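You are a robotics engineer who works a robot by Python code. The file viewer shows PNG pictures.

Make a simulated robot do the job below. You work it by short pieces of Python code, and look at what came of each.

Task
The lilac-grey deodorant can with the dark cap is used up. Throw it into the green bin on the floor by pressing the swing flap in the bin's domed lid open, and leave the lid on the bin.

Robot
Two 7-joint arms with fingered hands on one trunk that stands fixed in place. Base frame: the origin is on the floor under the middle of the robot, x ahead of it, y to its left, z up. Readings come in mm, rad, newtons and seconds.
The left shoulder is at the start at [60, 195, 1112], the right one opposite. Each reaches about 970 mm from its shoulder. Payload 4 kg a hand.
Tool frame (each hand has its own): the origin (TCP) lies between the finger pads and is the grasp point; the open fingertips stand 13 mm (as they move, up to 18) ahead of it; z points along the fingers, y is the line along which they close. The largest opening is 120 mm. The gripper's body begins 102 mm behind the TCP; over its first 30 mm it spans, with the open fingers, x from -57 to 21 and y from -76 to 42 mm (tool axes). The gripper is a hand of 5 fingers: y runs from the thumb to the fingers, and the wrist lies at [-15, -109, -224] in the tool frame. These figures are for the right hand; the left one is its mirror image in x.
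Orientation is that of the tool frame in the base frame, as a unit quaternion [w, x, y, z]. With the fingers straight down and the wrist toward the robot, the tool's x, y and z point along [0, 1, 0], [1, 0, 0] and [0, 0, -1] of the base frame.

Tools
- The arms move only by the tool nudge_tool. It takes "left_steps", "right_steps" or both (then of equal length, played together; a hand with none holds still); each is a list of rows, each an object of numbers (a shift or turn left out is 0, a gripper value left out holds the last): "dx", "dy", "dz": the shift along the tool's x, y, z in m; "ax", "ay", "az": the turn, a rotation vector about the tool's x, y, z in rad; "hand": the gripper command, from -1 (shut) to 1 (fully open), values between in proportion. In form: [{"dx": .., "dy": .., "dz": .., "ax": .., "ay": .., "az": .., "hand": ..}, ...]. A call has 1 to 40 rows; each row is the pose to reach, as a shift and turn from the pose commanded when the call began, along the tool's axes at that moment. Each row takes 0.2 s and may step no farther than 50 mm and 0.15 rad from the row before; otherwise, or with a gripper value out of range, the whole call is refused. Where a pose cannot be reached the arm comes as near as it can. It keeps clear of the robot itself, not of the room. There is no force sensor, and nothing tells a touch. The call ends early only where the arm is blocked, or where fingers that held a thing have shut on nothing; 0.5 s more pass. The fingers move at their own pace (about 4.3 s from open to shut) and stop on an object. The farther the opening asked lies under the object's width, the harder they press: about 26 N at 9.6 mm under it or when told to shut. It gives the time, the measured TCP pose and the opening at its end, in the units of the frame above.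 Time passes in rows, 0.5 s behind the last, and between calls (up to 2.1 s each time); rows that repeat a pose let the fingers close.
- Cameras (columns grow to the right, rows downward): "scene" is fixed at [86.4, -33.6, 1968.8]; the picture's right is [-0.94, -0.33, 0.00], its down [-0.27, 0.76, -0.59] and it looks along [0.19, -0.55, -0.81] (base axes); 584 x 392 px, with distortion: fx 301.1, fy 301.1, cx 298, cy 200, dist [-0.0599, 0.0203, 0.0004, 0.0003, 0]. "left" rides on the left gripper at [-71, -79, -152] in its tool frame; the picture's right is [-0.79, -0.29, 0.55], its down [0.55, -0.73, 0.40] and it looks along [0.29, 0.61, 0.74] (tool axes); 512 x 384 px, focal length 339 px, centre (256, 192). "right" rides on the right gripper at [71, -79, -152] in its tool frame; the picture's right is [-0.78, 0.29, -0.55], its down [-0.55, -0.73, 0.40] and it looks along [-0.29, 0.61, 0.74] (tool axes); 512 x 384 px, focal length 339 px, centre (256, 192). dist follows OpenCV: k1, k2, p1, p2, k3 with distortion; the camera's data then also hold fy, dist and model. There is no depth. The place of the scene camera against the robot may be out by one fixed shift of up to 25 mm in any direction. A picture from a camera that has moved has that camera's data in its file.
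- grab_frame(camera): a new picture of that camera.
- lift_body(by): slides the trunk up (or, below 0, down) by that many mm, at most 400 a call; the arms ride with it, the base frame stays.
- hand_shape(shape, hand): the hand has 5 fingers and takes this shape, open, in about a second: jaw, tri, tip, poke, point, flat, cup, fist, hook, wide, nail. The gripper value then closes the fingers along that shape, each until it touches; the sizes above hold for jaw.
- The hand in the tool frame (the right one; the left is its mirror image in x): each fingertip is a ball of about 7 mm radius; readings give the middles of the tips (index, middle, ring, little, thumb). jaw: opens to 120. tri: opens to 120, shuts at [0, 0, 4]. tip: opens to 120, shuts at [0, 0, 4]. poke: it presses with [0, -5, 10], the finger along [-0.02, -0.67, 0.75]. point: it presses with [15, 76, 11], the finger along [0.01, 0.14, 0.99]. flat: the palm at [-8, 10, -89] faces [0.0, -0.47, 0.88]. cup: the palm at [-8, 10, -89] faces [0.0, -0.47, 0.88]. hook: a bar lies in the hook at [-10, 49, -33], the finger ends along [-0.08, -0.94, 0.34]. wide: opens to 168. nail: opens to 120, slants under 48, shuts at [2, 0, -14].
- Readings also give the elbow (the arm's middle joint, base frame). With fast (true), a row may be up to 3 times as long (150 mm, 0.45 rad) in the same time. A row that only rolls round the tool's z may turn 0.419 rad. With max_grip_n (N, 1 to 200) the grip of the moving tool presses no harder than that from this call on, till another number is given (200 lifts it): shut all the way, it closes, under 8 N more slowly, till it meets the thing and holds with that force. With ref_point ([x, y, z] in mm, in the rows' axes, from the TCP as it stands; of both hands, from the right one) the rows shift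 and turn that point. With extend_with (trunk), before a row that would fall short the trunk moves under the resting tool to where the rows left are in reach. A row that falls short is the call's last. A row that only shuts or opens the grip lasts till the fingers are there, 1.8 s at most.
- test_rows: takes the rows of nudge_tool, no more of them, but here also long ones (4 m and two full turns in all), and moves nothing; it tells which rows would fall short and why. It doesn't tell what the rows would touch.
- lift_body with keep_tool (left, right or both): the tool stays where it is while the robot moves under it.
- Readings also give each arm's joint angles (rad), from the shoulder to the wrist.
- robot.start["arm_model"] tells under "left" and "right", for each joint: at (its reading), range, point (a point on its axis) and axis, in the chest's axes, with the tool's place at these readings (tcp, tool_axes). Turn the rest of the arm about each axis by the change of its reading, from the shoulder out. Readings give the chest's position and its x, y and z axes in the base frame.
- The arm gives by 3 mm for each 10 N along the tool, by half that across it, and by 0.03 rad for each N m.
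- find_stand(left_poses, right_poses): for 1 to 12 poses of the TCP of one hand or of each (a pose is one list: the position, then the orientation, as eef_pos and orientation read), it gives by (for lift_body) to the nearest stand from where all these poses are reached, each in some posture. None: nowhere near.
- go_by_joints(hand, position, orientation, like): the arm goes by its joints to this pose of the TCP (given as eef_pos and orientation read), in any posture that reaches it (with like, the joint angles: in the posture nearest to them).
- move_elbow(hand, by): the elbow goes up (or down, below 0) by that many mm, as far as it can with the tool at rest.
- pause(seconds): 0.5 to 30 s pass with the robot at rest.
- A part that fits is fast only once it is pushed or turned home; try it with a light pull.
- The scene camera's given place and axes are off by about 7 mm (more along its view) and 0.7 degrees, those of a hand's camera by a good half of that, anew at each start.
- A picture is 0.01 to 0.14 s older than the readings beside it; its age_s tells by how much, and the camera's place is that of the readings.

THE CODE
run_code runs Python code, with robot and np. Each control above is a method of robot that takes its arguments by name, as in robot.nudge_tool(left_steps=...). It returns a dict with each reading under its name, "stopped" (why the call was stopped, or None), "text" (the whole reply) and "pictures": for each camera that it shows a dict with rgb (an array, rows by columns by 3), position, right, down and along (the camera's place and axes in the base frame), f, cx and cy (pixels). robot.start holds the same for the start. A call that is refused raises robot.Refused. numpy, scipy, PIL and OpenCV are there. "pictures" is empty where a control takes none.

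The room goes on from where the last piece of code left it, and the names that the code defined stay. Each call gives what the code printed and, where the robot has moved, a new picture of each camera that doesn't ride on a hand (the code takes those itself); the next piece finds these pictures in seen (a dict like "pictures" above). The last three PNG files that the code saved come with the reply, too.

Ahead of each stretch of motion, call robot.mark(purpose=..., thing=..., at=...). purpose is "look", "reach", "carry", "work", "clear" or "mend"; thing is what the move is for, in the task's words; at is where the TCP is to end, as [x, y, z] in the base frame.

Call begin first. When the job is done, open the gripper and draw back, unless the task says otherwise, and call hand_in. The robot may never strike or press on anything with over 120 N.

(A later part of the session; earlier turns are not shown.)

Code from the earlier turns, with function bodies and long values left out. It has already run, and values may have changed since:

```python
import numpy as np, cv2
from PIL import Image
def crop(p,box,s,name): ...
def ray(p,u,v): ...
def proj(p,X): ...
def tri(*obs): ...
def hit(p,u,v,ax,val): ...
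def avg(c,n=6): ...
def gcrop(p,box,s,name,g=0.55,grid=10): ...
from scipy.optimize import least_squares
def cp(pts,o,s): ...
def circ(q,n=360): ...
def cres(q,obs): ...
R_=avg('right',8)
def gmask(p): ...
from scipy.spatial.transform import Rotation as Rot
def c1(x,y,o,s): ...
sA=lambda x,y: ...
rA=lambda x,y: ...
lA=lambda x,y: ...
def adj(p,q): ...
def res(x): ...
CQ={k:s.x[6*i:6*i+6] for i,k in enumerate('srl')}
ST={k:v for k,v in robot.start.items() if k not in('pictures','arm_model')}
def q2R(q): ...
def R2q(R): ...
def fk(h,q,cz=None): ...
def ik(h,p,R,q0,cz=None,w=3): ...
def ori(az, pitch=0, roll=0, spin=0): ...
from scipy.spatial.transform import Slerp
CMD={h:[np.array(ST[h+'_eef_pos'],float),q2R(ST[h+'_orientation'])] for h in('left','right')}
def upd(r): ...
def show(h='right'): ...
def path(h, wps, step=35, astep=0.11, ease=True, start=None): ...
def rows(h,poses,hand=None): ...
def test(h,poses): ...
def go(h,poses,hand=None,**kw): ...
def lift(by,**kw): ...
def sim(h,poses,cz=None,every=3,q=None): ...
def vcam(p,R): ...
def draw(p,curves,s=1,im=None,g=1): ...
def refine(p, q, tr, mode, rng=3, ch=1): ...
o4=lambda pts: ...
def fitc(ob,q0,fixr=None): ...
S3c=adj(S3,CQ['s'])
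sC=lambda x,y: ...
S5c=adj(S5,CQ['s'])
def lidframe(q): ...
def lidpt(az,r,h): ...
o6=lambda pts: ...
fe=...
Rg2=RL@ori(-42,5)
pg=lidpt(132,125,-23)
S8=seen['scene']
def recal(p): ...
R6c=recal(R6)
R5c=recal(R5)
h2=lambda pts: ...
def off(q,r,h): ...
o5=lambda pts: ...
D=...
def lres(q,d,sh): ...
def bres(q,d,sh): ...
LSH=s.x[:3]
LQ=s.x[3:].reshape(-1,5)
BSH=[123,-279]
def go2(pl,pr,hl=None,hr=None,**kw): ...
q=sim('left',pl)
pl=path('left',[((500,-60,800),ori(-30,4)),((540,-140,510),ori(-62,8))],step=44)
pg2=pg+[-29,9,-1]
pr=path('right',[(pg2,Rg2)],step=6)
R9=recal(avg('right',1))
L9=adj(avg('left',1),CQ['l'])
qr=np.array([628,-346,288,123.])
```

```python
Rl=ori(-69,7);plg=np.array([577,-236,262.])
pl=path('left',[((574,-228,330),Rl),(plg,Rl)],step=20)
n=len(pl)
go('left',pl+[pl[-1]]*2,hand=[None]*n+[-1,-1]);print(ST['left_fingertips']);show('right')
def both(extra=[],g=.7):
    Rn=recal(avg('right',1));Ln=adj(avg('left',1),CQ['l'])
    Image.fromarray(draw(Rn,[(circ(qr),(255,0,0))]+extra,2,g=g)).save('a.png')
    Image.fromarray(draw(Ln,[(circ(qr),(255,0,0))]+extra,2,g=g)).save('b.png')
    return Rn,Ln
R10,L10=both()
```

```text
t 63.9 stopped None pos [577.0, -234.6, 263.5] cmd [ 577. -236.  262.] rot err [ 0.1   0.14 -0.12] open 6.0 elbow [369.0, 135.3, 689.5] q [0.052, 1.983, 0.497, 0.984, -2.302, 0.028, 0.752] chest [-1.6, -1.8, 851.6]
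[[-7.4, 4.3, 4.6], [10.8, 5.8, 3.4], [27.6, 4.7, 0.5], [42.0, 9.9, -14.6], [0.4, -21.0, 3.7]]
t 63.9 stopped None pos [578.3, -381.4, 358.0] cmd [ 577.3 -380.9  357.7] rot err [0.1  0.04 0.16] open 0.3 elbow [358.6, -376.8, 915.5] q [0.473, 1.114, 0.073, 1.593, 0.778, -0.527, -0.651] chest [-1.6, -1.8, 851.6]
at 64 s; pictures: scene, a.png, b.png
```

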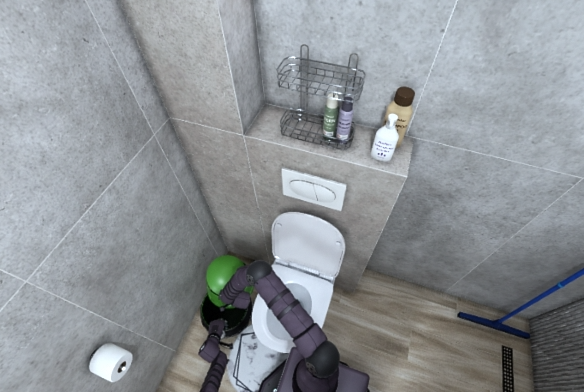

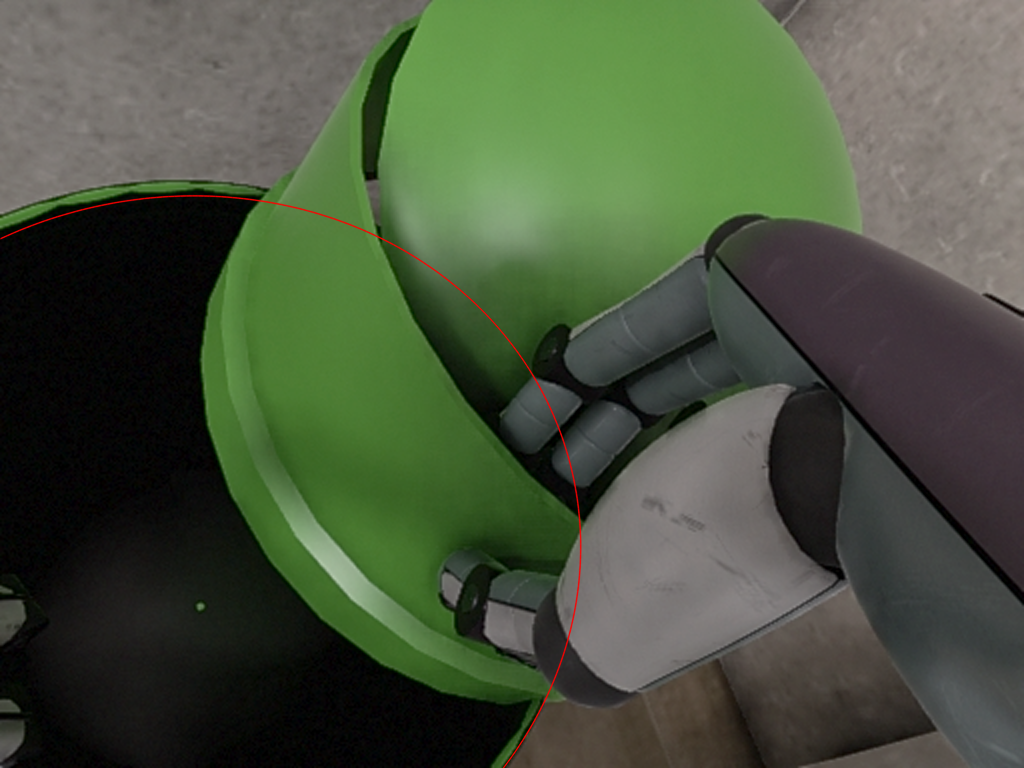

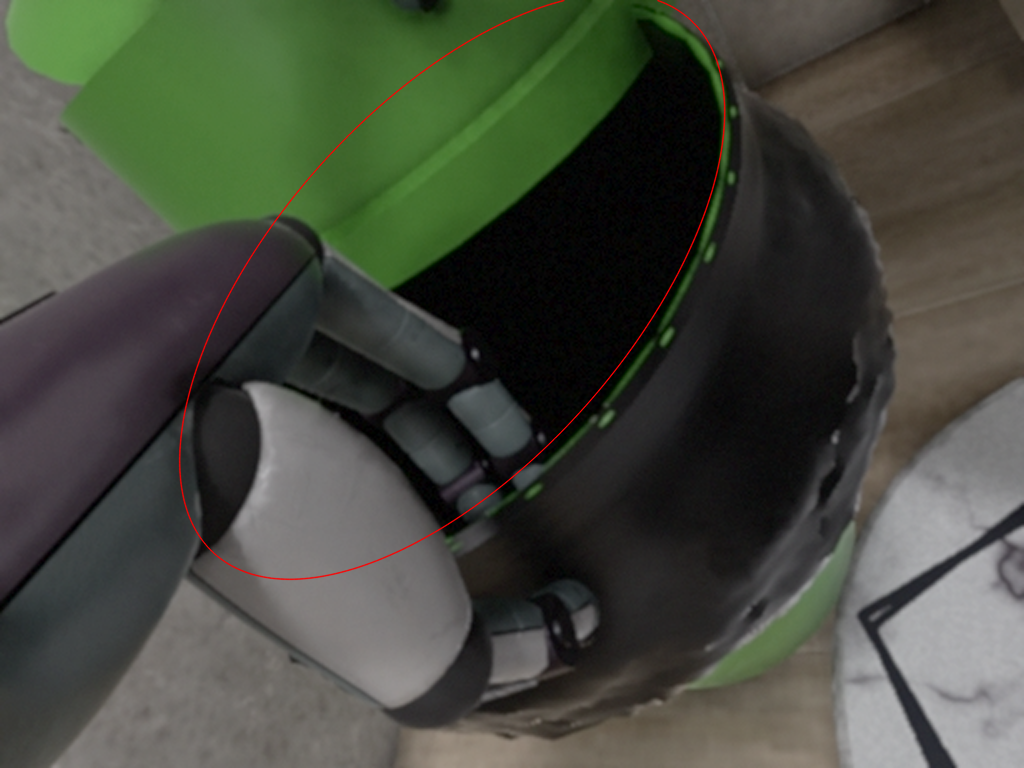

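```python
pr0=CMD['right'][0].copy();Rr0=CMD['right'][1].copy()
robot.mark(purpose='mend',thing="the bin's domed lid",at=[float(x) for x in pr0+[0,0,22]])
pl=[(plg+[0,0,-d],Rl) for d in (4,8,9,10,10,10,10,10)]
pr=[(pr0+[0,0,d],Rr0) for d in (0,2,5,9,13,17,20,22)]
go2(pl,pr);print(ST['left_fingertips'],ST['right_fingertips'])
R11,L11=both()
```

```text
t 66.2 stopped None pos [577.3, -239.0, 258.6] cmd [ 577. -236.  252.] rot err [-0.26  0.17 -0.47] open 4.8 elbow [363.8, 125.3, 686.0] q [0.028, 2.002, 0.475, 0.939, -2.274, -0.009, 0.747] chest [-1.3, -2.0, 851.5]
t 66.2 stopped None pos [572.0, -375.1, 369.7] cmd [ 577.3 -380.9  379.7] rot err [0.48 0.57 0.45] open 0.2 elbow [356.0, -375.0, 931.0] q [0.454, 1.075, 0.065, 1.635, 0.805, -0.522, -0.658] chest [-1.3, -2.0, 851.5]
[[-7.9, 4.8, 4.8], [10.8, 5.8, 3.4], [27.4, 6.0, 0.6], [41.5, 8.7, -15.2], [-0.1, -19.8, 3.5]] [[6.6, 5.9, 4.5], [-9.6, 3.1, 3.4], [-26.7, 4.7, -0.1], [-41.5, 9.0, -16.0], [1.0, -10.6, 4.0]]
at 66 s; pictures: scene, a.png, b.png
```

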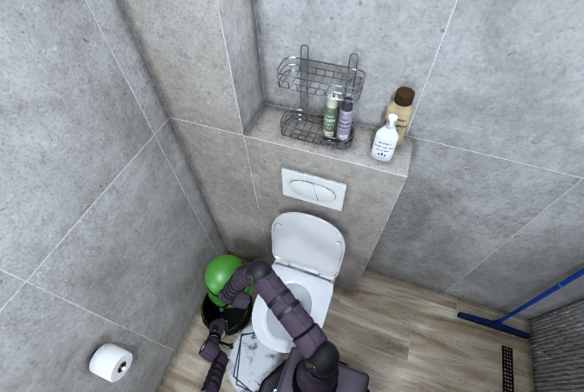

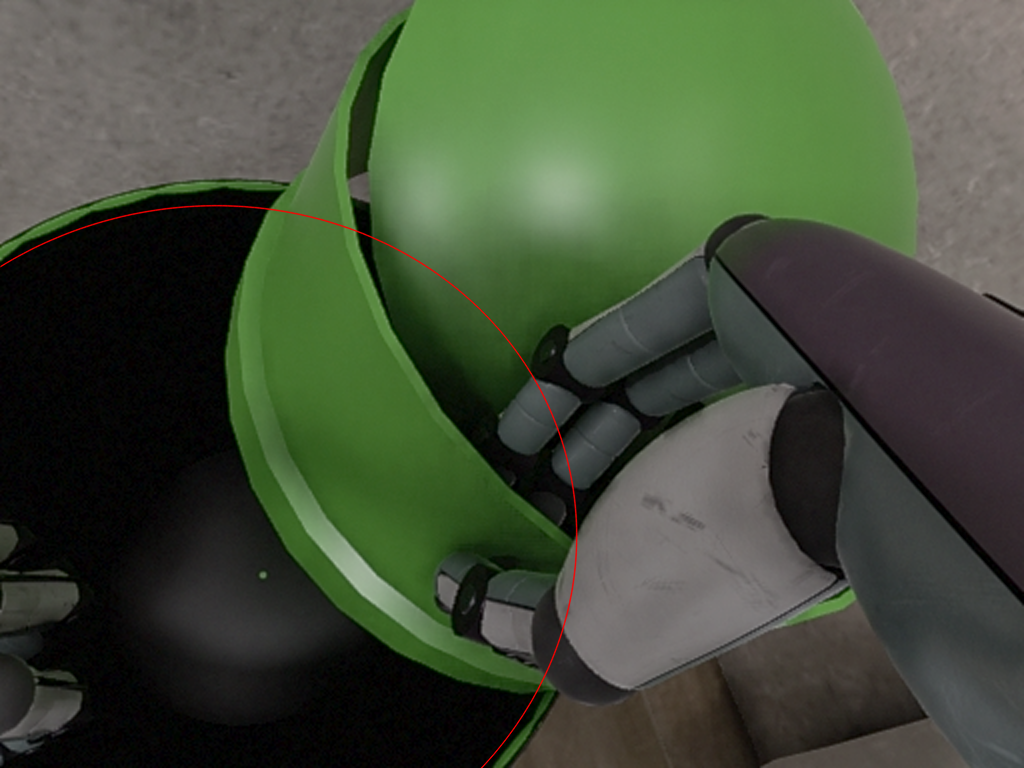

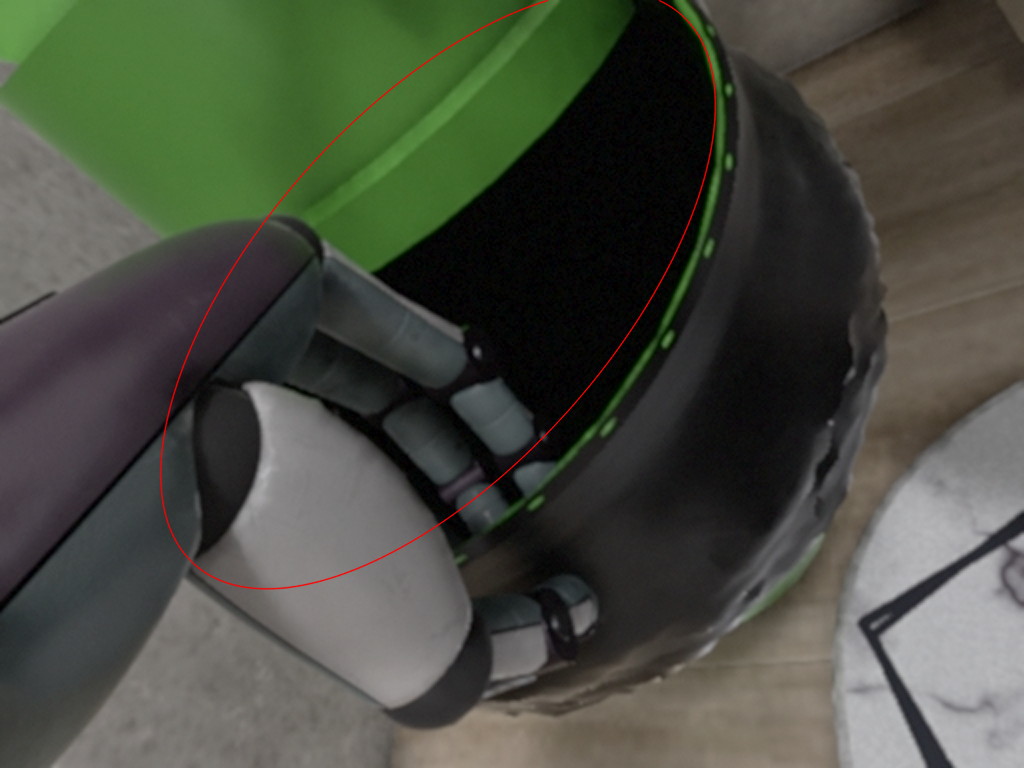

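```python
D['9']=(R9,h2([(425,40),(392,72),(377,112),(377,170),(395,250),(435,335),(490,420),(570,503)]),h2([(255,235),(222,305),(212,360),(218,415),(235,485),(270,552),(322,612),(380,662),(450,695),(520,708)]),h2([(10,217),(90,193),(180,186),(260,191),(497,762),(530,718)]),h2([(203.5,608.5)]))
D['10']=(R10,h2([(410,30),(378,62),(363,110),(364,170),(380,245),(420,328),(480,415),(570,508)]),h2([(243,230),(210,300),(201,360),(207,412),(226,483),(260,548),(312,607),(372,657),(440,688),(515,703)]),h2([(10,218),(90,194),(170,187),(250,190),(500,762),(535,712)]),h2([(200,606.5)]))
D['11']=(R11,h2([(398,27),(368,58),(350,115),(347,175),(362,250),(392,330),(445,415),(555,522)]),h2([(255,235),(232,300),(225,365),(232,415),(252,480),(288,548),(340,603),(400,650),(470,681),(535,692)]),h2([(10,243),(90,205),(190,185),(270,186),(487,762),(545,702)]),h2([(262.5,575)]))
def fitall(k,extra=None):
    d=D[k]
    fl=lambda q:np.r_[lres(q,d,LSH),[] if extra is None else cres(off(q,LSH[1],LSH[2]),[(extra[0],extra[1])])]
    fb=lambda q:np.r_[bres(q,d,BSH),[] if extra is None else cres(off(q,123,0),[(extra[0],extra[2])])]
    sl=least_squares(fl,[650,-486,362,0,-.17],x_scale='jac');sb=least_squares(fb,[630,-345,284,0,0],x_scale='jac')
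    cb,Rb=lidframe(off(sb.x,0,0));cl,Rl_=lidframe(off(sl.x,0,LSH[2]))
    X=(circ(off(sl.x,LSH[1],LSH[2]),721)-cb)@Rb;rr=np.hypot(X[:,0],X[:,1])-123;ii=np.where(rr[1:]*rr[:-1]<0)[0]
    print(k,'lid',sl.x,np.std(sl.fun).round(2),'bin',sb.x,np.std(sb.fun).round(2),'base',off(sb.x,0,-284)[:3].round(1));print('   lid in bin',(Rb.T@(cl-cb)).round(1),Rb.T@Rl_[:,2],'cross',X[ii].round(1).tolist())
    return sl.x,sb.x
for k in ['5','6','7','8','9','10','11']: fitall(k)
ims=[gcrop(p,(225,324,305,384),7,None,g=.6,grid=0) for p in (R9,R10,R11)]
Image.fromarray(np.hstack(ims)).save('a.png')
ims=[gcrop(p,(280,0,380,70),8,None,g=.5,grid=0) for p in (L10,L11)]
Image.fromarray(np.hstack(ims)).save('b.png')
```

```text
5 lid [ 689.876 -484.932  364.329   -0.01    -0.179] 0.47 bin [ 655.866 -346.12   290.904   -0.002    0.003] 0.63 base [ 656.5 -346.8    6.9]
   lid in bin [  35.1 -119.   -37.2] [-0.008 -0.178  0.984] cross [[122.6, -18.0, -18.2], [-93.8, -79.1, -31.0]]
6 lid [ 683.738 -486.541  371.142    0.015   -0.139] 0.36 bin [ 653.457 -351.431  288.49    -0.002   -0.009] 0.41 base [ 653.9 -349.     4.5]
   lid in bin [  28.6 -120.   -27.3] [ 0.016 -0.129  0.992] cross [[121.8, -22.8, -16.2], [-97.8, -73.1, -19.1]]
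7 lid [ 683.338 -489.258  364.872    0.023   -0.154] 0.49 bin [ 656.84  -347.467  288.338    0.       0.005] 0.6 base [ 656.8 -348.9    4.3]
   lid in bin [  23.9 -124.5  -34.7] [ 0.023 -0.157  0.987] cross [[119.7, -30.2, -21.9], [-99.7, -71.4, -23.4]]
8 lid [ 677.354 -496.177  367.841    0.095   -0.172] 0.55 bin [ 652.026 -354.268  293.685    0.086   -0.029] 0.45 base [ 627.6 -346.2   10.9]
   lid in bin [  17.7 -124.   -30.8] [ 0.009 -0.141  0.99 ] cross [[118.3, -34.6, -19.0], [-103.5, -65.2, -21.4]]
9 lid [ 649.849 -485.291  370.483   -0.004   -0.143] 0.57 bin [ 627.571 -342.822  290.709   -0.021    0.014] 0.52 base [ 633.6 -346.8    6.8]
   lid in bin [  22.1 -126.2  -33.4] [ 0.017 -0.155  0.988] cross [[118.6, -32.7, -20.3], [-100.1, -69.8, -22.4]]
10 lid [ 654.132 -480.89   372.175   -0.007   -0.138] 0.51 bin [ 627.748 -342.684  290.552   -0.03     0.005] 0.49 base [ 636.3 -344.1    6.7]
   lid in bin [  26.3 -122.7  -30.7] [ 0.022 -0.142  0.99 ] cross [[120.4, -26.5, -19.1], [-98.7, -72.6, -20.7]]
11 lid [ 647.716 -469.099  397.837   -0.036   -0.017] 0.78 bin [ 628.043 -342.007  297.39    -0.038    0.125] 1.15 base [ 638.7 -377.2   15.8]
   lid in bin [  23.  -122.7  -27.8] [ 0.002 -0.141  0.99 ] cross [[119.5, -29.2, -14.6], [-100.8, -69.1, -19.9]]
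at 66 s; pictures: a.png, b.png
```

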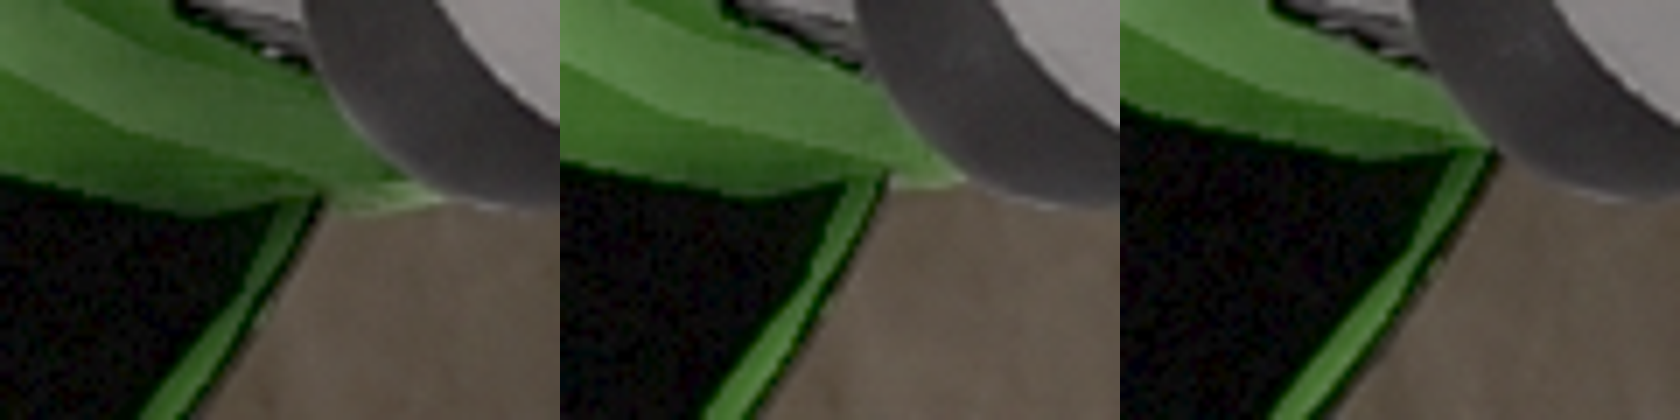

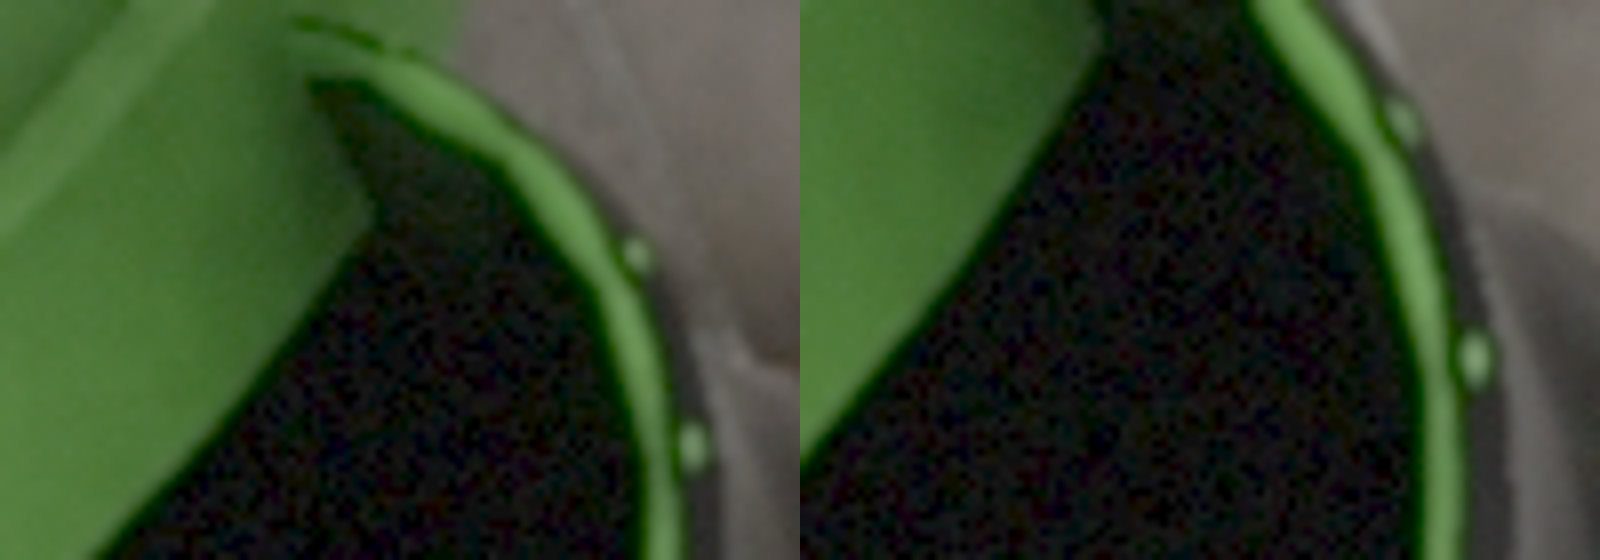

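```python
upd(robot.pause(seconds=3));show('left');show('right')
R12,L12=both()
```

```text
t 69.2 stopped None pos [577.1, -239.1, 258.6] cmd [ 577. -236.  252.] rot err [-0.24  0.05 -0.57] open 4.5 elbow [363.8, 125.3, 686.0] q [0.028, 2.004, 0.475, 0.939, -2.274, -0.01, 0.745] chest [-1.3, -1.9, 851.6]
t 69.2 stopped None pos [572.3, -375.0, 370.1] cmd [ 577.3 -380.9  379.7] rot err [0.44 0.67 0.35] open 0.2 elbow [353.2, -373.1, 928.2] q [0.454, 1.075, 0.065, 1.635, 0.805, -0.522, -0.658] chest [-1.3, -1.9, 851.6]
at 69 s; pictures: scene, a.png, b.png
```

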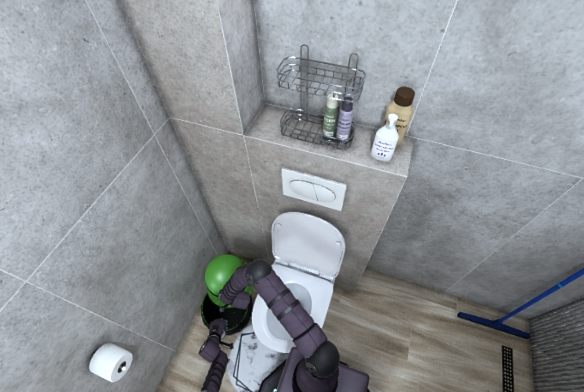

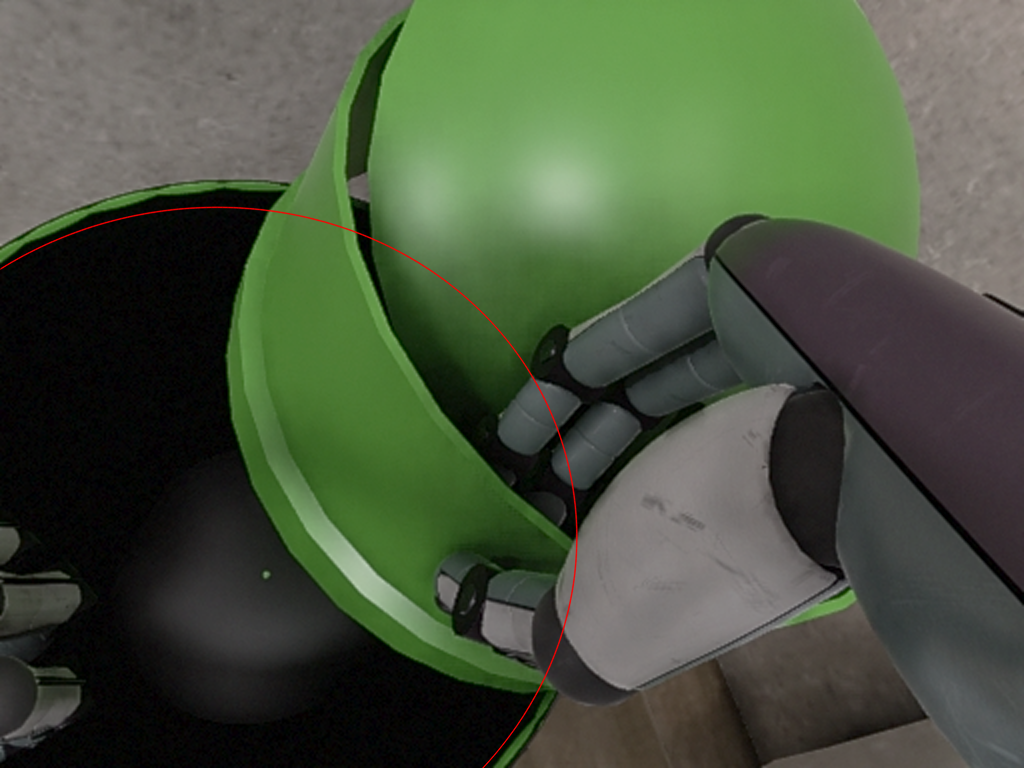

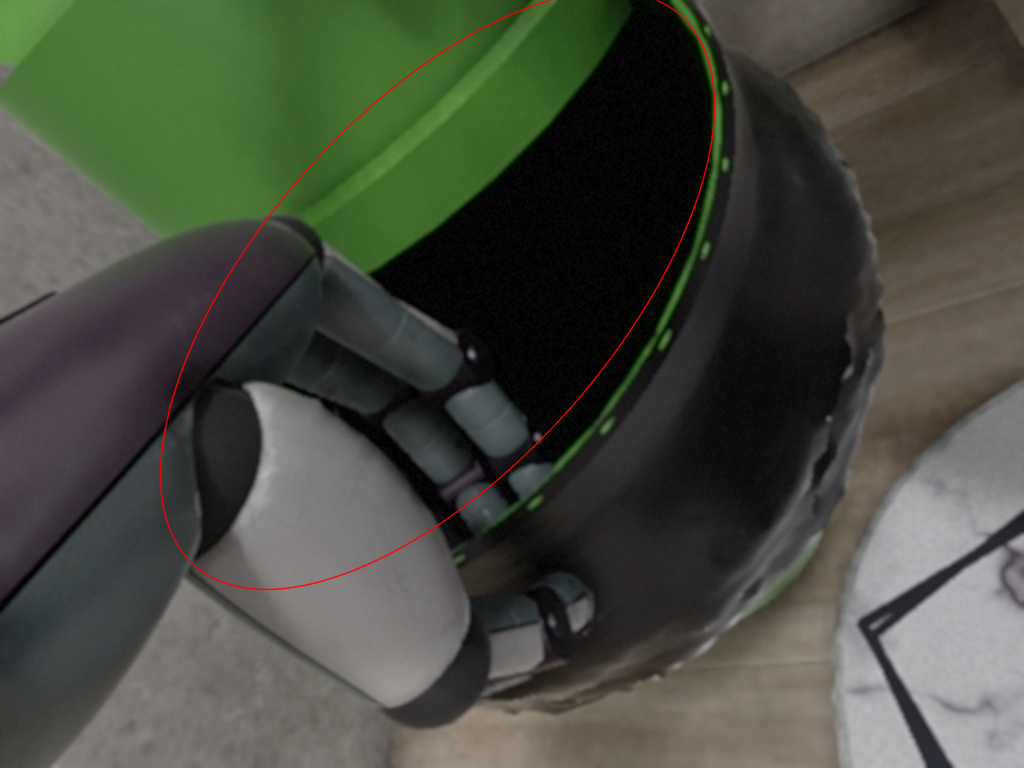

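```python
tgt=np.array([583,-361,347.])
robot.mark(purpose='mend',thing="the bin's domed lid",at=list(map(float,tgt)))
pr=path('right',[((582,-378,361),Rr0),(tgt,Rr0)],step=5,ease=False)
pl=path('left',[((582,-234,263),Rl)],step=3,ease=False)
go2(pl,pr);print(ST['left_fingertips'],ST['right_fingertips'])
R13,L13=both()
```

```text
t 71.5 stopped None pos [584.0, -232.3, 265.0] cmd [ 582. -234.  263.] rot err [ 0.27 -0.18 -0.21] open 0.7 elbow [369.4, 126.1, 694.6] q [0.024, 1.974, 0.456, 0.96, -2.257, -0.005, 0.752] chest [-2.7, -2.0, 853.2]
t 71.5 stopped None pos [585.2, -372.1, 358.5] cmd [ 583. -361.  347.] rot err [-0.74 -0.34  0.21] open 2.0 elbow [363.5, -362.9, 913.2] q [0.438, 1.127, 0.063, 1.583, 0.798, -0.548, -0.649] chest [-2.7, -2.0, 853.2]
[[-7.3, 4.4, 4.6], [12.1, 3.9, 3.7], [28.2, 2.9, -0.7], [41.5, 8.7, -15.2], [1.1, -17.3, 2.8]] [[4.5, 8.4, 4.6], [-10.9, 6.4, 3.8], [-26.6, 7.3, 1.0], [-43.5, 10.3, -16.2], [-0.9, -7.8, 2.9]]
at 72 s; pictures: scene, a.png, b.png
```

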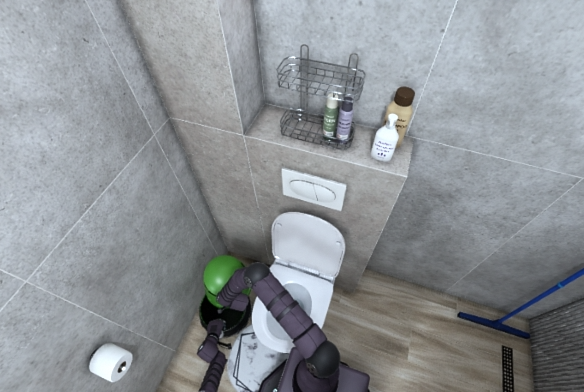

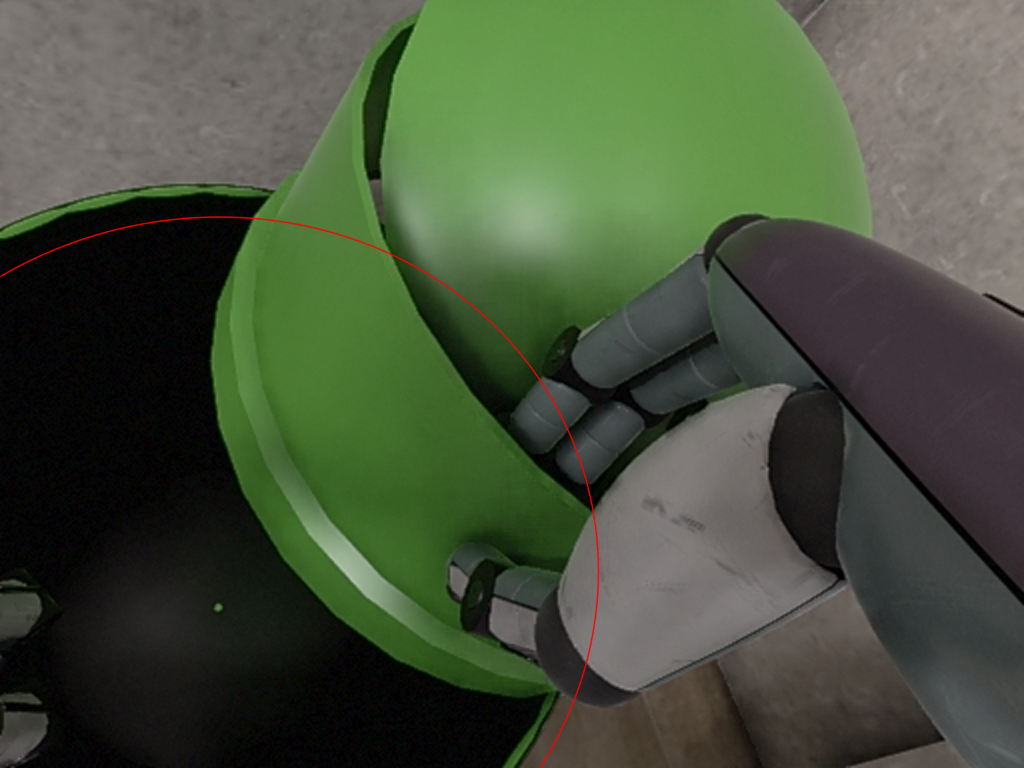

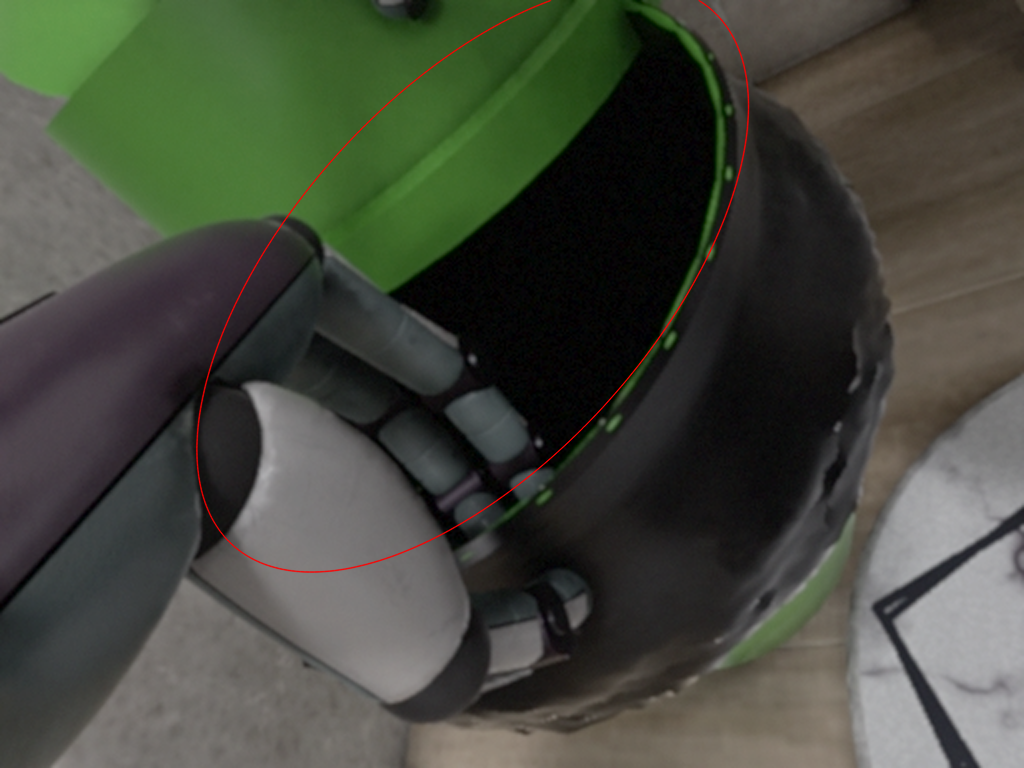

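```python
D['13']=(R13,h2([(410,27),(380,58),(365,108),(365,168),(385,245),(425,328),(485,412),(580,502)]),h2([(250,228),(220,295),(211,360),(216,412),(235,483),(272,548),(322,602),(385,650),(455,682),(525,697)]),h2([(10,232),(90,202),(190,189),(260,193),(508,762),(548,702)]),h2([(218,607.5)]))
ql,qb=fitall('13')
fe13=h2([(422,10),(395,70),(384,120),(382,180),(385,228),(790,15),(825,65),(853,130),(869,195)])
qf,e=fitc([(R13,fe13)],[660,-475,370,113,-.6,0.1],114);print('flap13',qf,e)
ql9,qb9=fitall('9')
fe9=h2([(450,10),(425,55),(403,110),(394,170),(393,230),(770,15),(815,65),(845,130),(863,195)])
gcrop(L9,(165,0,405,180),6,'a.png',g=.7,grid=20)
gcrop(R9,(160,0,440,260),4,'b.png',g=.7,grid=20);
```

```text
13 lid [ 664.279 -473.801  377.769   -0.009   -0.102] 0.57 bin [ 637.123 -340.42   290.969   -0.023    0.042] 0.27 base [ 643.5 -352.3    7.3]
   lid in bin [  27.5 -120.9  -30.3] [ 0.014 -0.143  0.99 ] cross [[121.5, -24.7, -17.8], [-98.5, -73.0, -21.6]]
flap13 [ 683.354 -486.425  377.546  114.      -0.436    0.153] 0.24
9 lid [ 649.849 -485.291  370.483   -0.004   -0.143] 0.57 bin [ 627.571 -342.822  290.709   -0.021    0.014] 0.52 base [ 633.6 -346.8    6.8]
   lid in bin [  22.1 -126.2  -33.4] [ 0.017 -0.155  0.988] cross [[118.6, -32.7, -20.3], [-100.1, -69.8, -22.4]]
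at 72 s; pictures: a.png, b.png
```

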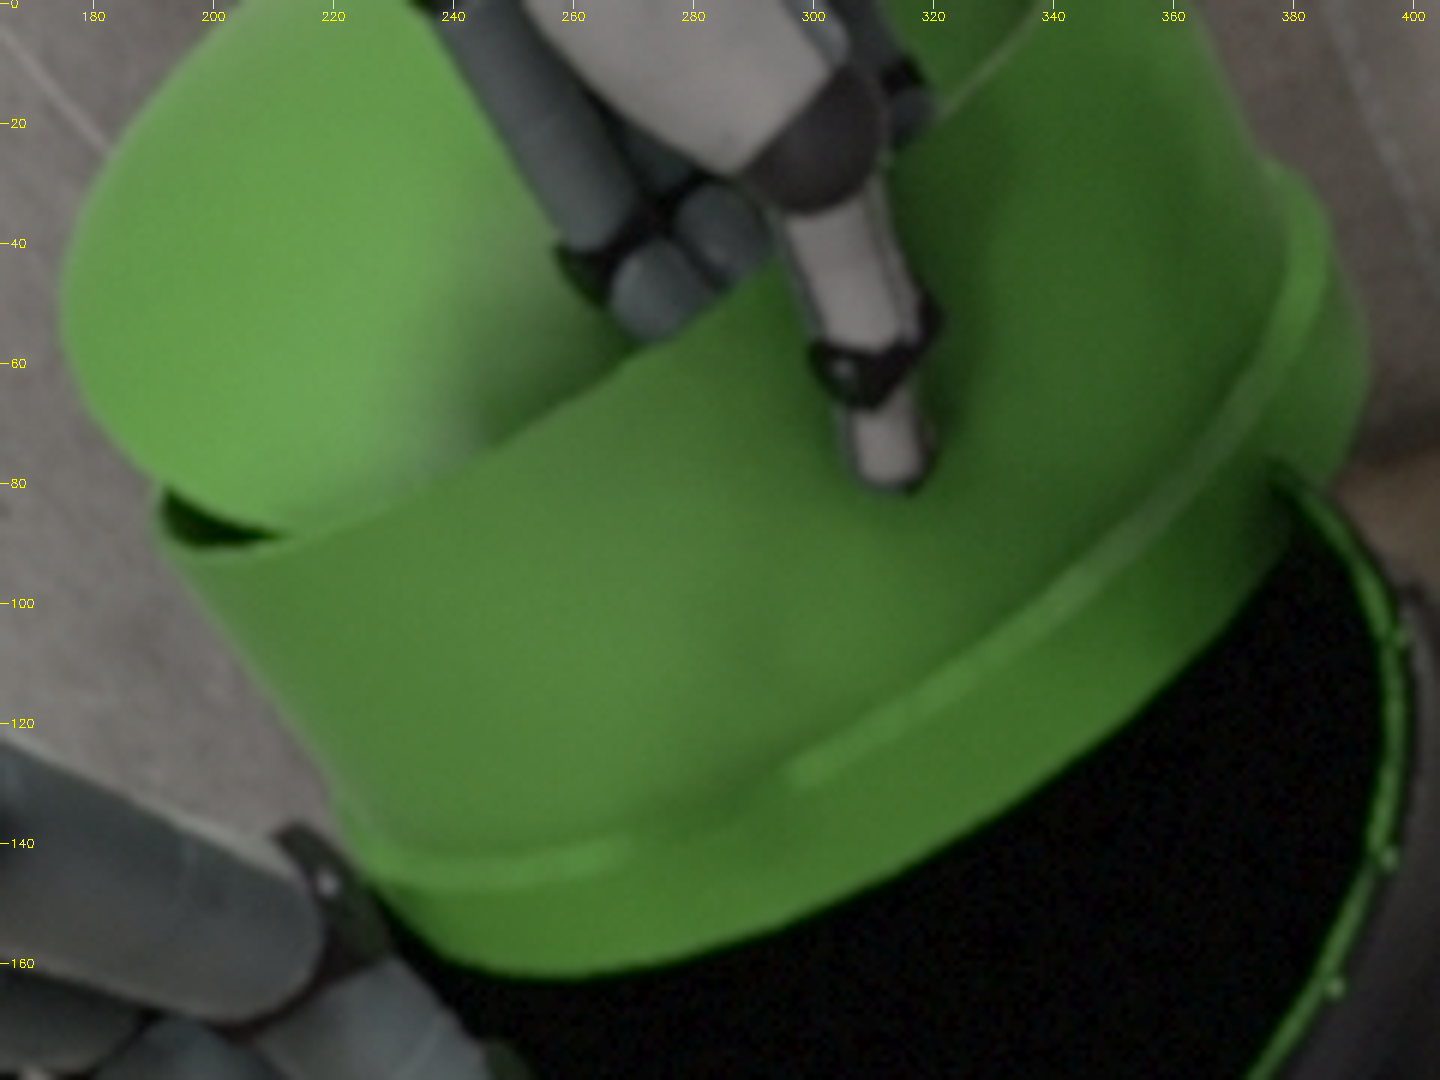

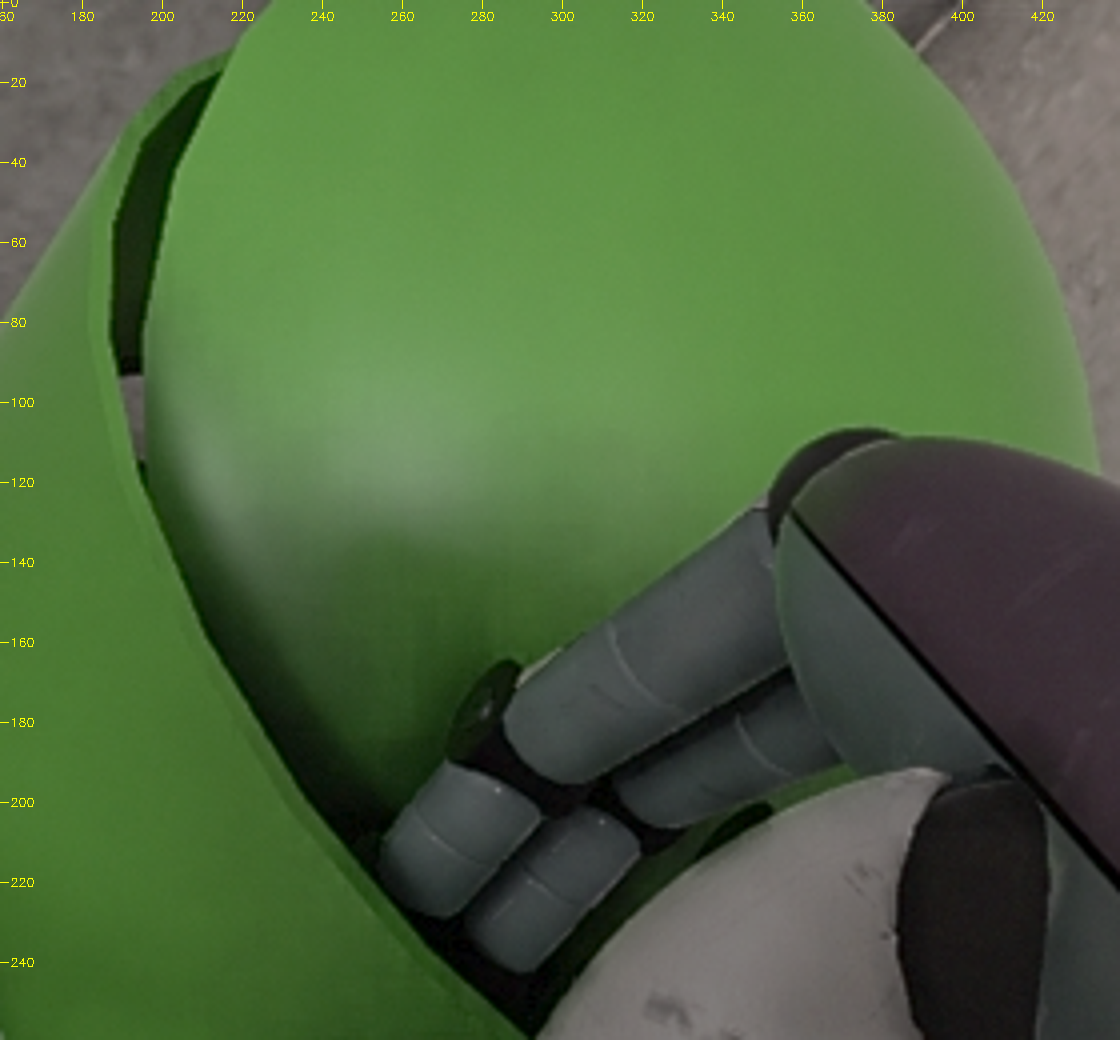

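```python
from scipy.spatial import ConvexHull
def dome(Rf,H,pw,e0):
    rr=np.sin(np.linspace(0,np.pi/2,12))*Rf;t=np.linspace(0,2*np.pi,60,endpoint=False)
    return np.array([[r*np.cos(a),r*np.sin(a),e0+H*max(1-(r/Rf)**2,0)**pw] for r in rr for a in t])
def flappts(ql,az,th,hp,dm):
    c,RL_=lidframe(off(ql,0,0));Rz=Rot.from_euler('z',az,degrees=True).as_matrix();Ry=Rot.from_euler('y',th,degrees=True).as_matrix()
    return ((dm-[0,0,hp])@Ry.T+[0,0,hp])@Rz.T@RL_.T+c
def silres(p,X,pts):
    hl=ConvexHull(proj(p,X));return np.array([np.max(hl.equations[:,:2]@np.array(u)+hl.equations[:,2]) for u in pts])
oL=lambda pts:cp(pts,(165,0),6);oR=lambda pts:cp(pts,(160,0),4)
fL9=oL([(280,535),(220,518),(165,485),(100,425),(62,330),(80,215),(150,105),(238,8)])
fR9=oR([(268,5),(215,80),(175,178),(145,320),(145,440),(870,8),(960,100),(1025,210),(1075,335),(1098,455)])
wL9=oL([(200,555),(300,545),(400,497),(520,432),(630,360),(760,262),(950,108),(1025,22)]);sL9=oL([(440,955),(540,980),(680,960),(850,895),(1000,815),(1150,700),(1280,560)])
fe5=o5([(655,420),(680,290),(745,182),(880,117),(690,625),(810,790),(910,862),(1050,890),(1180,858),(1100,165),(1200,260),(1280,420),(1325,590)])
def mres(x):
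    hp,Rf,H,pw,e0,az9,th9,az6,th6,th13=x[:10];q9=x[10:15];q6=x[15:20];q13=x[20:25];q5=x[25:30];L9c=adj(L9,np.r_[x[30:33],0,0,0]);dm=dome(Rf,H,pw,e0)
    X9=flappts(q9,az9,th9,hp,dm)
    return np.r_[silres(R9,X9,fR9),silres(L9c,X9,fL9),silres(R6c,flappts(q6,az6,th6,hp,dm),fe),silres(R13,flappts(q13,az9+2,th13,hp,dm),fe13),silres(R5c,flappts(q5,az6+2,x[33],hp,dm),fe5),
      lres(q9,D['9'],LSH),lres(q6,D['6'],LSH),lres(q13,D['13'],LSH),lres(q5,D['5'],LSH),cres(off(q9,120,0),[(L9c,wL9)]),cres(off(q9,LSH[1],LSH[2]),[(L9c,sL9)]),x[30:33]/3,(az6-az9-3)/2,x[33]/2]
x0=np.r_[25,114,40,.7,0,152,30,156,17,28,ql9,LQ[1],ql,LQ[0],0,0,0,0]
s=least_squares(mres,x0,x_scale='jac',loss='soft_l1',diff_step=None,max_nfev=40);print(s.x[:10],s.x[10:30].reshape(4,5),s.x[30:],np.std(s.fun))
FM=s.x.copy()
```

```text
code31:5: RuntimeWarning: divide by zero encountered in scalar power
  return np.array([[r*np.cos(a),r*np.sin(a),e0+H*max(1-(r/Rf)**2,0)**pw] for r in rr for a in t])
code31:8: RuntimeWarning: invalid value encountered in matmul
  return ((dm-[0,0,hp])@Ry.T+[0,0,hp])@Rz.T@RL_.T+c
Traceback (most recent call last):
  File "code31", line 22, in <module>
    s=least_squares(mres,x0,x_scale='jac',loss='soft_l1',diff_step=None,max_nfev=40);print(s.x[:10],s.x[10:30].reshape(4,5),s.x[30:],np.std(s.fun))
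  File "code31", line 19, in mres
    return np.r_[silres(R9,X9,fR9),silres(L9c,X9,fL9),silres(R6c,flappts(q6,az6,th6,hp,dm),fe),silres(R13,flappts(q13,az9+2,th13,hp,dm),fe13),silres(R5c,flappts(q5,az6+2,x[33],hp,dm),fe5),
                 ~~~~~~^^^^^^^^^^^
  File "code31", line 10, in silres
    hl=ConvexHull(proj(p,X));return np.array([np.max(hl.equations[:,:2]@np.array(u)+hl.equations[:,2]) for u in pts])
ValueError: Points cannot contain NaN
at 72 s; pictures: none, as the robot has not moved
```

```python
lb=np.full(len(x0),-np.inf);ub=-lb;lb[2:4]=[15,.45];ub[2:4]=[80,1.2]
xs=np.r_[10,3,10,.2,3,5,5,5,5,5,np.tile([5,5,5,.03,.03],4),3,3,3,3]
s=least_squares(mres,x0,x_scale=xs,loss='soft_l1',bounds=(lb,ub),max_nfev=40);print(s.x[:10],s.x[10:30].reshape(4,5),s.x[30:],np.std(s.fun))
FM=s.x.copy()
# can size from the scene camera
sB=lambda x,y:c1(x,y,(260,30),7)
for nm,xy in [('basket low front L',(160,738)),('basket low front R',(600,836)),('can bottom front',(572,800)),('soap bottom',(850,915))]: print(nm,hit(S3c,*sB(*xy),2,1195),hit(S3c,*sB(*xy),2,1210))
for nm,uv in [('fr',(1018,441)),('fl',(610,338)),('corner',(428,294)),('br',(1034,346)),('bl',(663,258))]: print(nm,hit(S3c,*c1(*uv,(0,0),2.5),2,1189))
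```

```text
[ 26.52  112.76   45.784   1.017   1.798 154.228  25.705 159.595  15.9    26.714] [[ 649.58  -485.186  370.962   -0.005   -0.142]
 [ 684.179 -486.771  369.093    0.013   -0.144]
 [ 663.908 -473.716  378.433   -0.01    -0.1  ]
 [ 688.782 -484.789  366.177   -0.019   -0.179]] [ 0.796  0.923 -7.466 -0.032] 0.7815235413415226
basket low front L [ 422.1 -804.7 1195. ] [ 415.6 -789.7 1210. ]
basket low front R [ 186.1 -810.7 1195. ] [ 184.2 -795.5 1210. ]
can bottom front [ 205.9 -831.  1195. ] [ 203.7 -815.5 1210. ]
soap bottom [  56.5 -799.  1195. ] [  57.2 -784.1 1210. ]
fr [ -38.8 -762.8 1189. ]
fl [ 561.4 -764.6 1189. ]
corner [ 881.2 -764.6 1189. ]
br [ -38.3 -956.4 1189. ]
bl [ 561.3 -966.  1189. ]
at 72 s; pictures: none, as the robot has not moved
```

```python
yb=-805
for nm,xy,y in [('can top',(617,482),-855),('cap bottom front',(610,570),-836),('green top',(510,458),-858),('low rail front',(300,712),yb),('low rail R',(480,765),yb),('up bottom front',(400,455),yb),('up bottom front R',(600,497),yb),('up top front',(400,365),yb),('soap top',(932,605),-830),('soap L',(800,760),-830),('soap R',(970,770),-830),('shampoo top',(1018,435),-915),('sh L',(885,570),-915),('can L',(549,650),-855),('can R',(642,665),-855),('green L',(446,640),-858),('green R',(535,655),-858)]:
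    print(nm,hit(S3c,*sB(*xy),1,y))
def side(hd,pitch,roll=0):
    d=np.array([np.cos(np.radians(hd)),np.sin(np.radians(hd)),0]);up=np.array([0,0,1.]);p=np.radians(pitch)
    z=d*np.cos(p)-up*np.sin(p);x=up*np.cos(p)+d*np.sin(p)
    return np.stack([x,np.cross(z,x),z],1)@Rot.from_euler('z',roll,degrees=True).as_matrix()
Rc_=side(-48,20);pc=np.array([207,-855,1318.])
st=(np.array([585,-372,620.]),Rr0)
Rmid=Slerp([0,1],Rot.from_matrix([Rr0,Rc_]))(.6).as_matrix()
q0,_=ik('right',*st,np.array(ST['right_joint angles']),1003)
pp=path('right',[((430,-560,1080),Rmid),((175,-690,1380),Rc_),(pc,Rc_)],start=st,step=44)
q1=sim('right',pp,cz=1003,q=q0)
pp=path('right',[((200,-700,1400),side(-48,0)),((480,-520,1000),side(-42,20)),((610,-410,420),side(-35,35))],start=pp[-1],step=44)
q2=sim('right',pp,cz=1003,q=q1)
```

```text
can top [ 211.3 -855.  1370.5]
cap bottom front [ 205.6 -836.  1336.8]
green top [ 262.3 -858.  1369.1]
low rail front [ 344.9 -805.  1235.4]
low rail R [ 250.3 -805.  1228.6]
up bottom front [ 300.3 -805.  1397.2]
up bottom front R [ 210.3 -805.  1397.3]
up top front [ 302.4 -805.  1441.3]
soap top [  62.1 -830.  1360.7]
soap L [  99.8 -830.  1256.9]
soap R [  22.9 -830.  1274.9]
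shampoo top [  44.8 -915.  1395.7]
sh L [  85.  -915.  1310.2]
can L [ 232.1 -855.  1266.9]
can R [ 185.5 -855.  1270.6]
green L [ 285.3 -858.  1255.9]
green R [ 239.3 -858.  1259.2]
0 tcp [ 583. -378.  634.] err 0.0 elbow [ 319. -362. 1174.] wrist [ 475. -338.  855.] q [ 0.35  0.8   0.01  1.76  1.06 -0.46 -0.82]
3 tcp [ 562. -422.  744.] err 0.0 elbow [ 246. -367. 1249.] wrist [ 430. -357.  945.] q [ 0.39  0.51  0.05  1.97  1.03 -0.54 -0.64]
6 tcp [ 527. -469.  860.] err 0.0 elbow [ 152. -350. 1308.] wrist [ 379. -372. 1035.] q [ 0.4   0.19  0.04  2.1   1.13 -0.58 -0.57]
9 tcp [ 483. -514.  970.] err 0.0 elbow [  58. -318. 1336.] wrist [ 331. -383. 1118.] q [ 0.43 -0.1   0.02  2.14  1.31 -0.6  -0.62]
12 tcp [ 432. -558. 1075.] err 0.0 elbow [ -16. -283. 1339.] wrist [ 289. -393. 1195.] q [ 0.45 -0.33 -0.    2.11  1.5  -0.66 -0.7 ]
15 tcp [ 352. -595. 1191.] err 0.0 elbow [ -90. -244. 1322.] wrist [ 225. -404. 1289.] q [ 0.43 -0.57 -0.08  2.    1.74 -0.73 -0.94]
18 tcp [ 248. -628. 1307.] err 0.0 elbow [-138. -220. 1298.] wrist [ 145. -416. 1387.] q [ 0.41 -0.74 -0.14  1.8   1.89 -0.88 -1.14]
21 tcp [ 179. -673. 1376.] err 0.0 elbow [-131. -219. 1303.] wrist [ 107. -444. 1441.] q [ 0.45 -0.72 -0.19  1.59  1.92 -0.94 -1.12]
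24 tcp [ 182. -761. 1363.] err 0.0 elbow [ -91. -263. 1318.] wrist [ 119. -528. 1426.] q [ 0.4  -0.55 -0.39  1.45  1.93 -0.8  -1.07]
27 tcp [ 207. -855. 1318.] err 0.0 elbow [ -31. -318. 1324.] wrist [ 144. -622. 1380.] q [ 0.26 -0.32 -0.75  1.3   2.07 -0.58 -1.09]
0 tcp [ 205. -840. 1330.] err 0.0 elbow [ -42. -307. 1325.] wrist [ 141. -606. 1385.] q [ 0.31 -0.36 -0.66  1.34  2.   -0.59 -1.03]
3 tcp [ 200. -729. 1394.] err 0.0 elbow [ -95. -227. 1322.] wrist [ 131. -490. 1398.] q [ 0.54 -0.61 -0.23  1.62  1.67 -0.67 -0.62]
6 tcp [ 217. -658. 1381.] err 0.0 elbow [-115. -186. 1312.] wrist [ 143. -420. 1379.] q [ 0.6  -0.73 -0.05  1.81  1.6  -0.76 -0.47]
9 tcp [ 288. -606. 1296.] err 0.0 elbow [ -93. -184. 1324.] wrist [ 209. -370. 1312.] q [ 0.66 -0.68  0.15  2.02  1.54 -0.89 -0.24]
12 tcp [ 382. -565. 1171.] err 0.0 elbow [ -15. -242. 1347.] wrist [ 299. -333. 1207.] q [ 0.68 -0.39  0.38  2.16  1.42 -1.12  0.13]
15 tcp [ 462. -531. 1041.] err 0.0 elbow [ 106. -331. 1327.] wrist [ 375. -304. 1097.] q [ 0.63  0.05  0.48  2.15  1.3  -1.39  0.4 ]
18 tcp [ 506. -500.  927.] err 0.0 elbow [ 208. -376. 1268.] wrist [ 416. -278.  997.] q [ 0.57  0.4   0.46  2.09  1.2  -1.54  0.57]
21 tcp [ 543. -472.  810.] err 0.0 elbow [ 295. -389. 1181.] wrist [ 451. -255.  891.] q [ 0.52  0.75  0.41  1.94  1.1  -1.61  0.68]
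24 tcp [ 575. -446.  686.] err 0.0 elbow [ 352. -377. 1079.] wrist [ 481. -235.  779.] q [ 0.49  1.08  0.35  1.71  1.01 -1.6   0.71]
27 tcp [ 598. -426.  557.] err 0.0 elbow [ 376. -347.  969.] wrist [ 503. -220.  662.] q [ 0.48  1.41  0.31  1.38  0.93 -1.52  0.67]
30 tcp [ 609. -411.  436.] err 0.0 elbow [ 364. -300.  862.] wrist [ 514. -212.  551.] q [ 0.47  1.75  0.31  0.94  0.87 -1.38  0.57]
31 tcp [ 610. -410.  420.] err 0.0 elbow [ 360. -292.  846.] wrist [ 515. -211.  536.] q [ 0.47  1.8   0.31  0.87  0.86 -1.35  0.55]
at 72 s; pictures: none, as the robot has not moved
```

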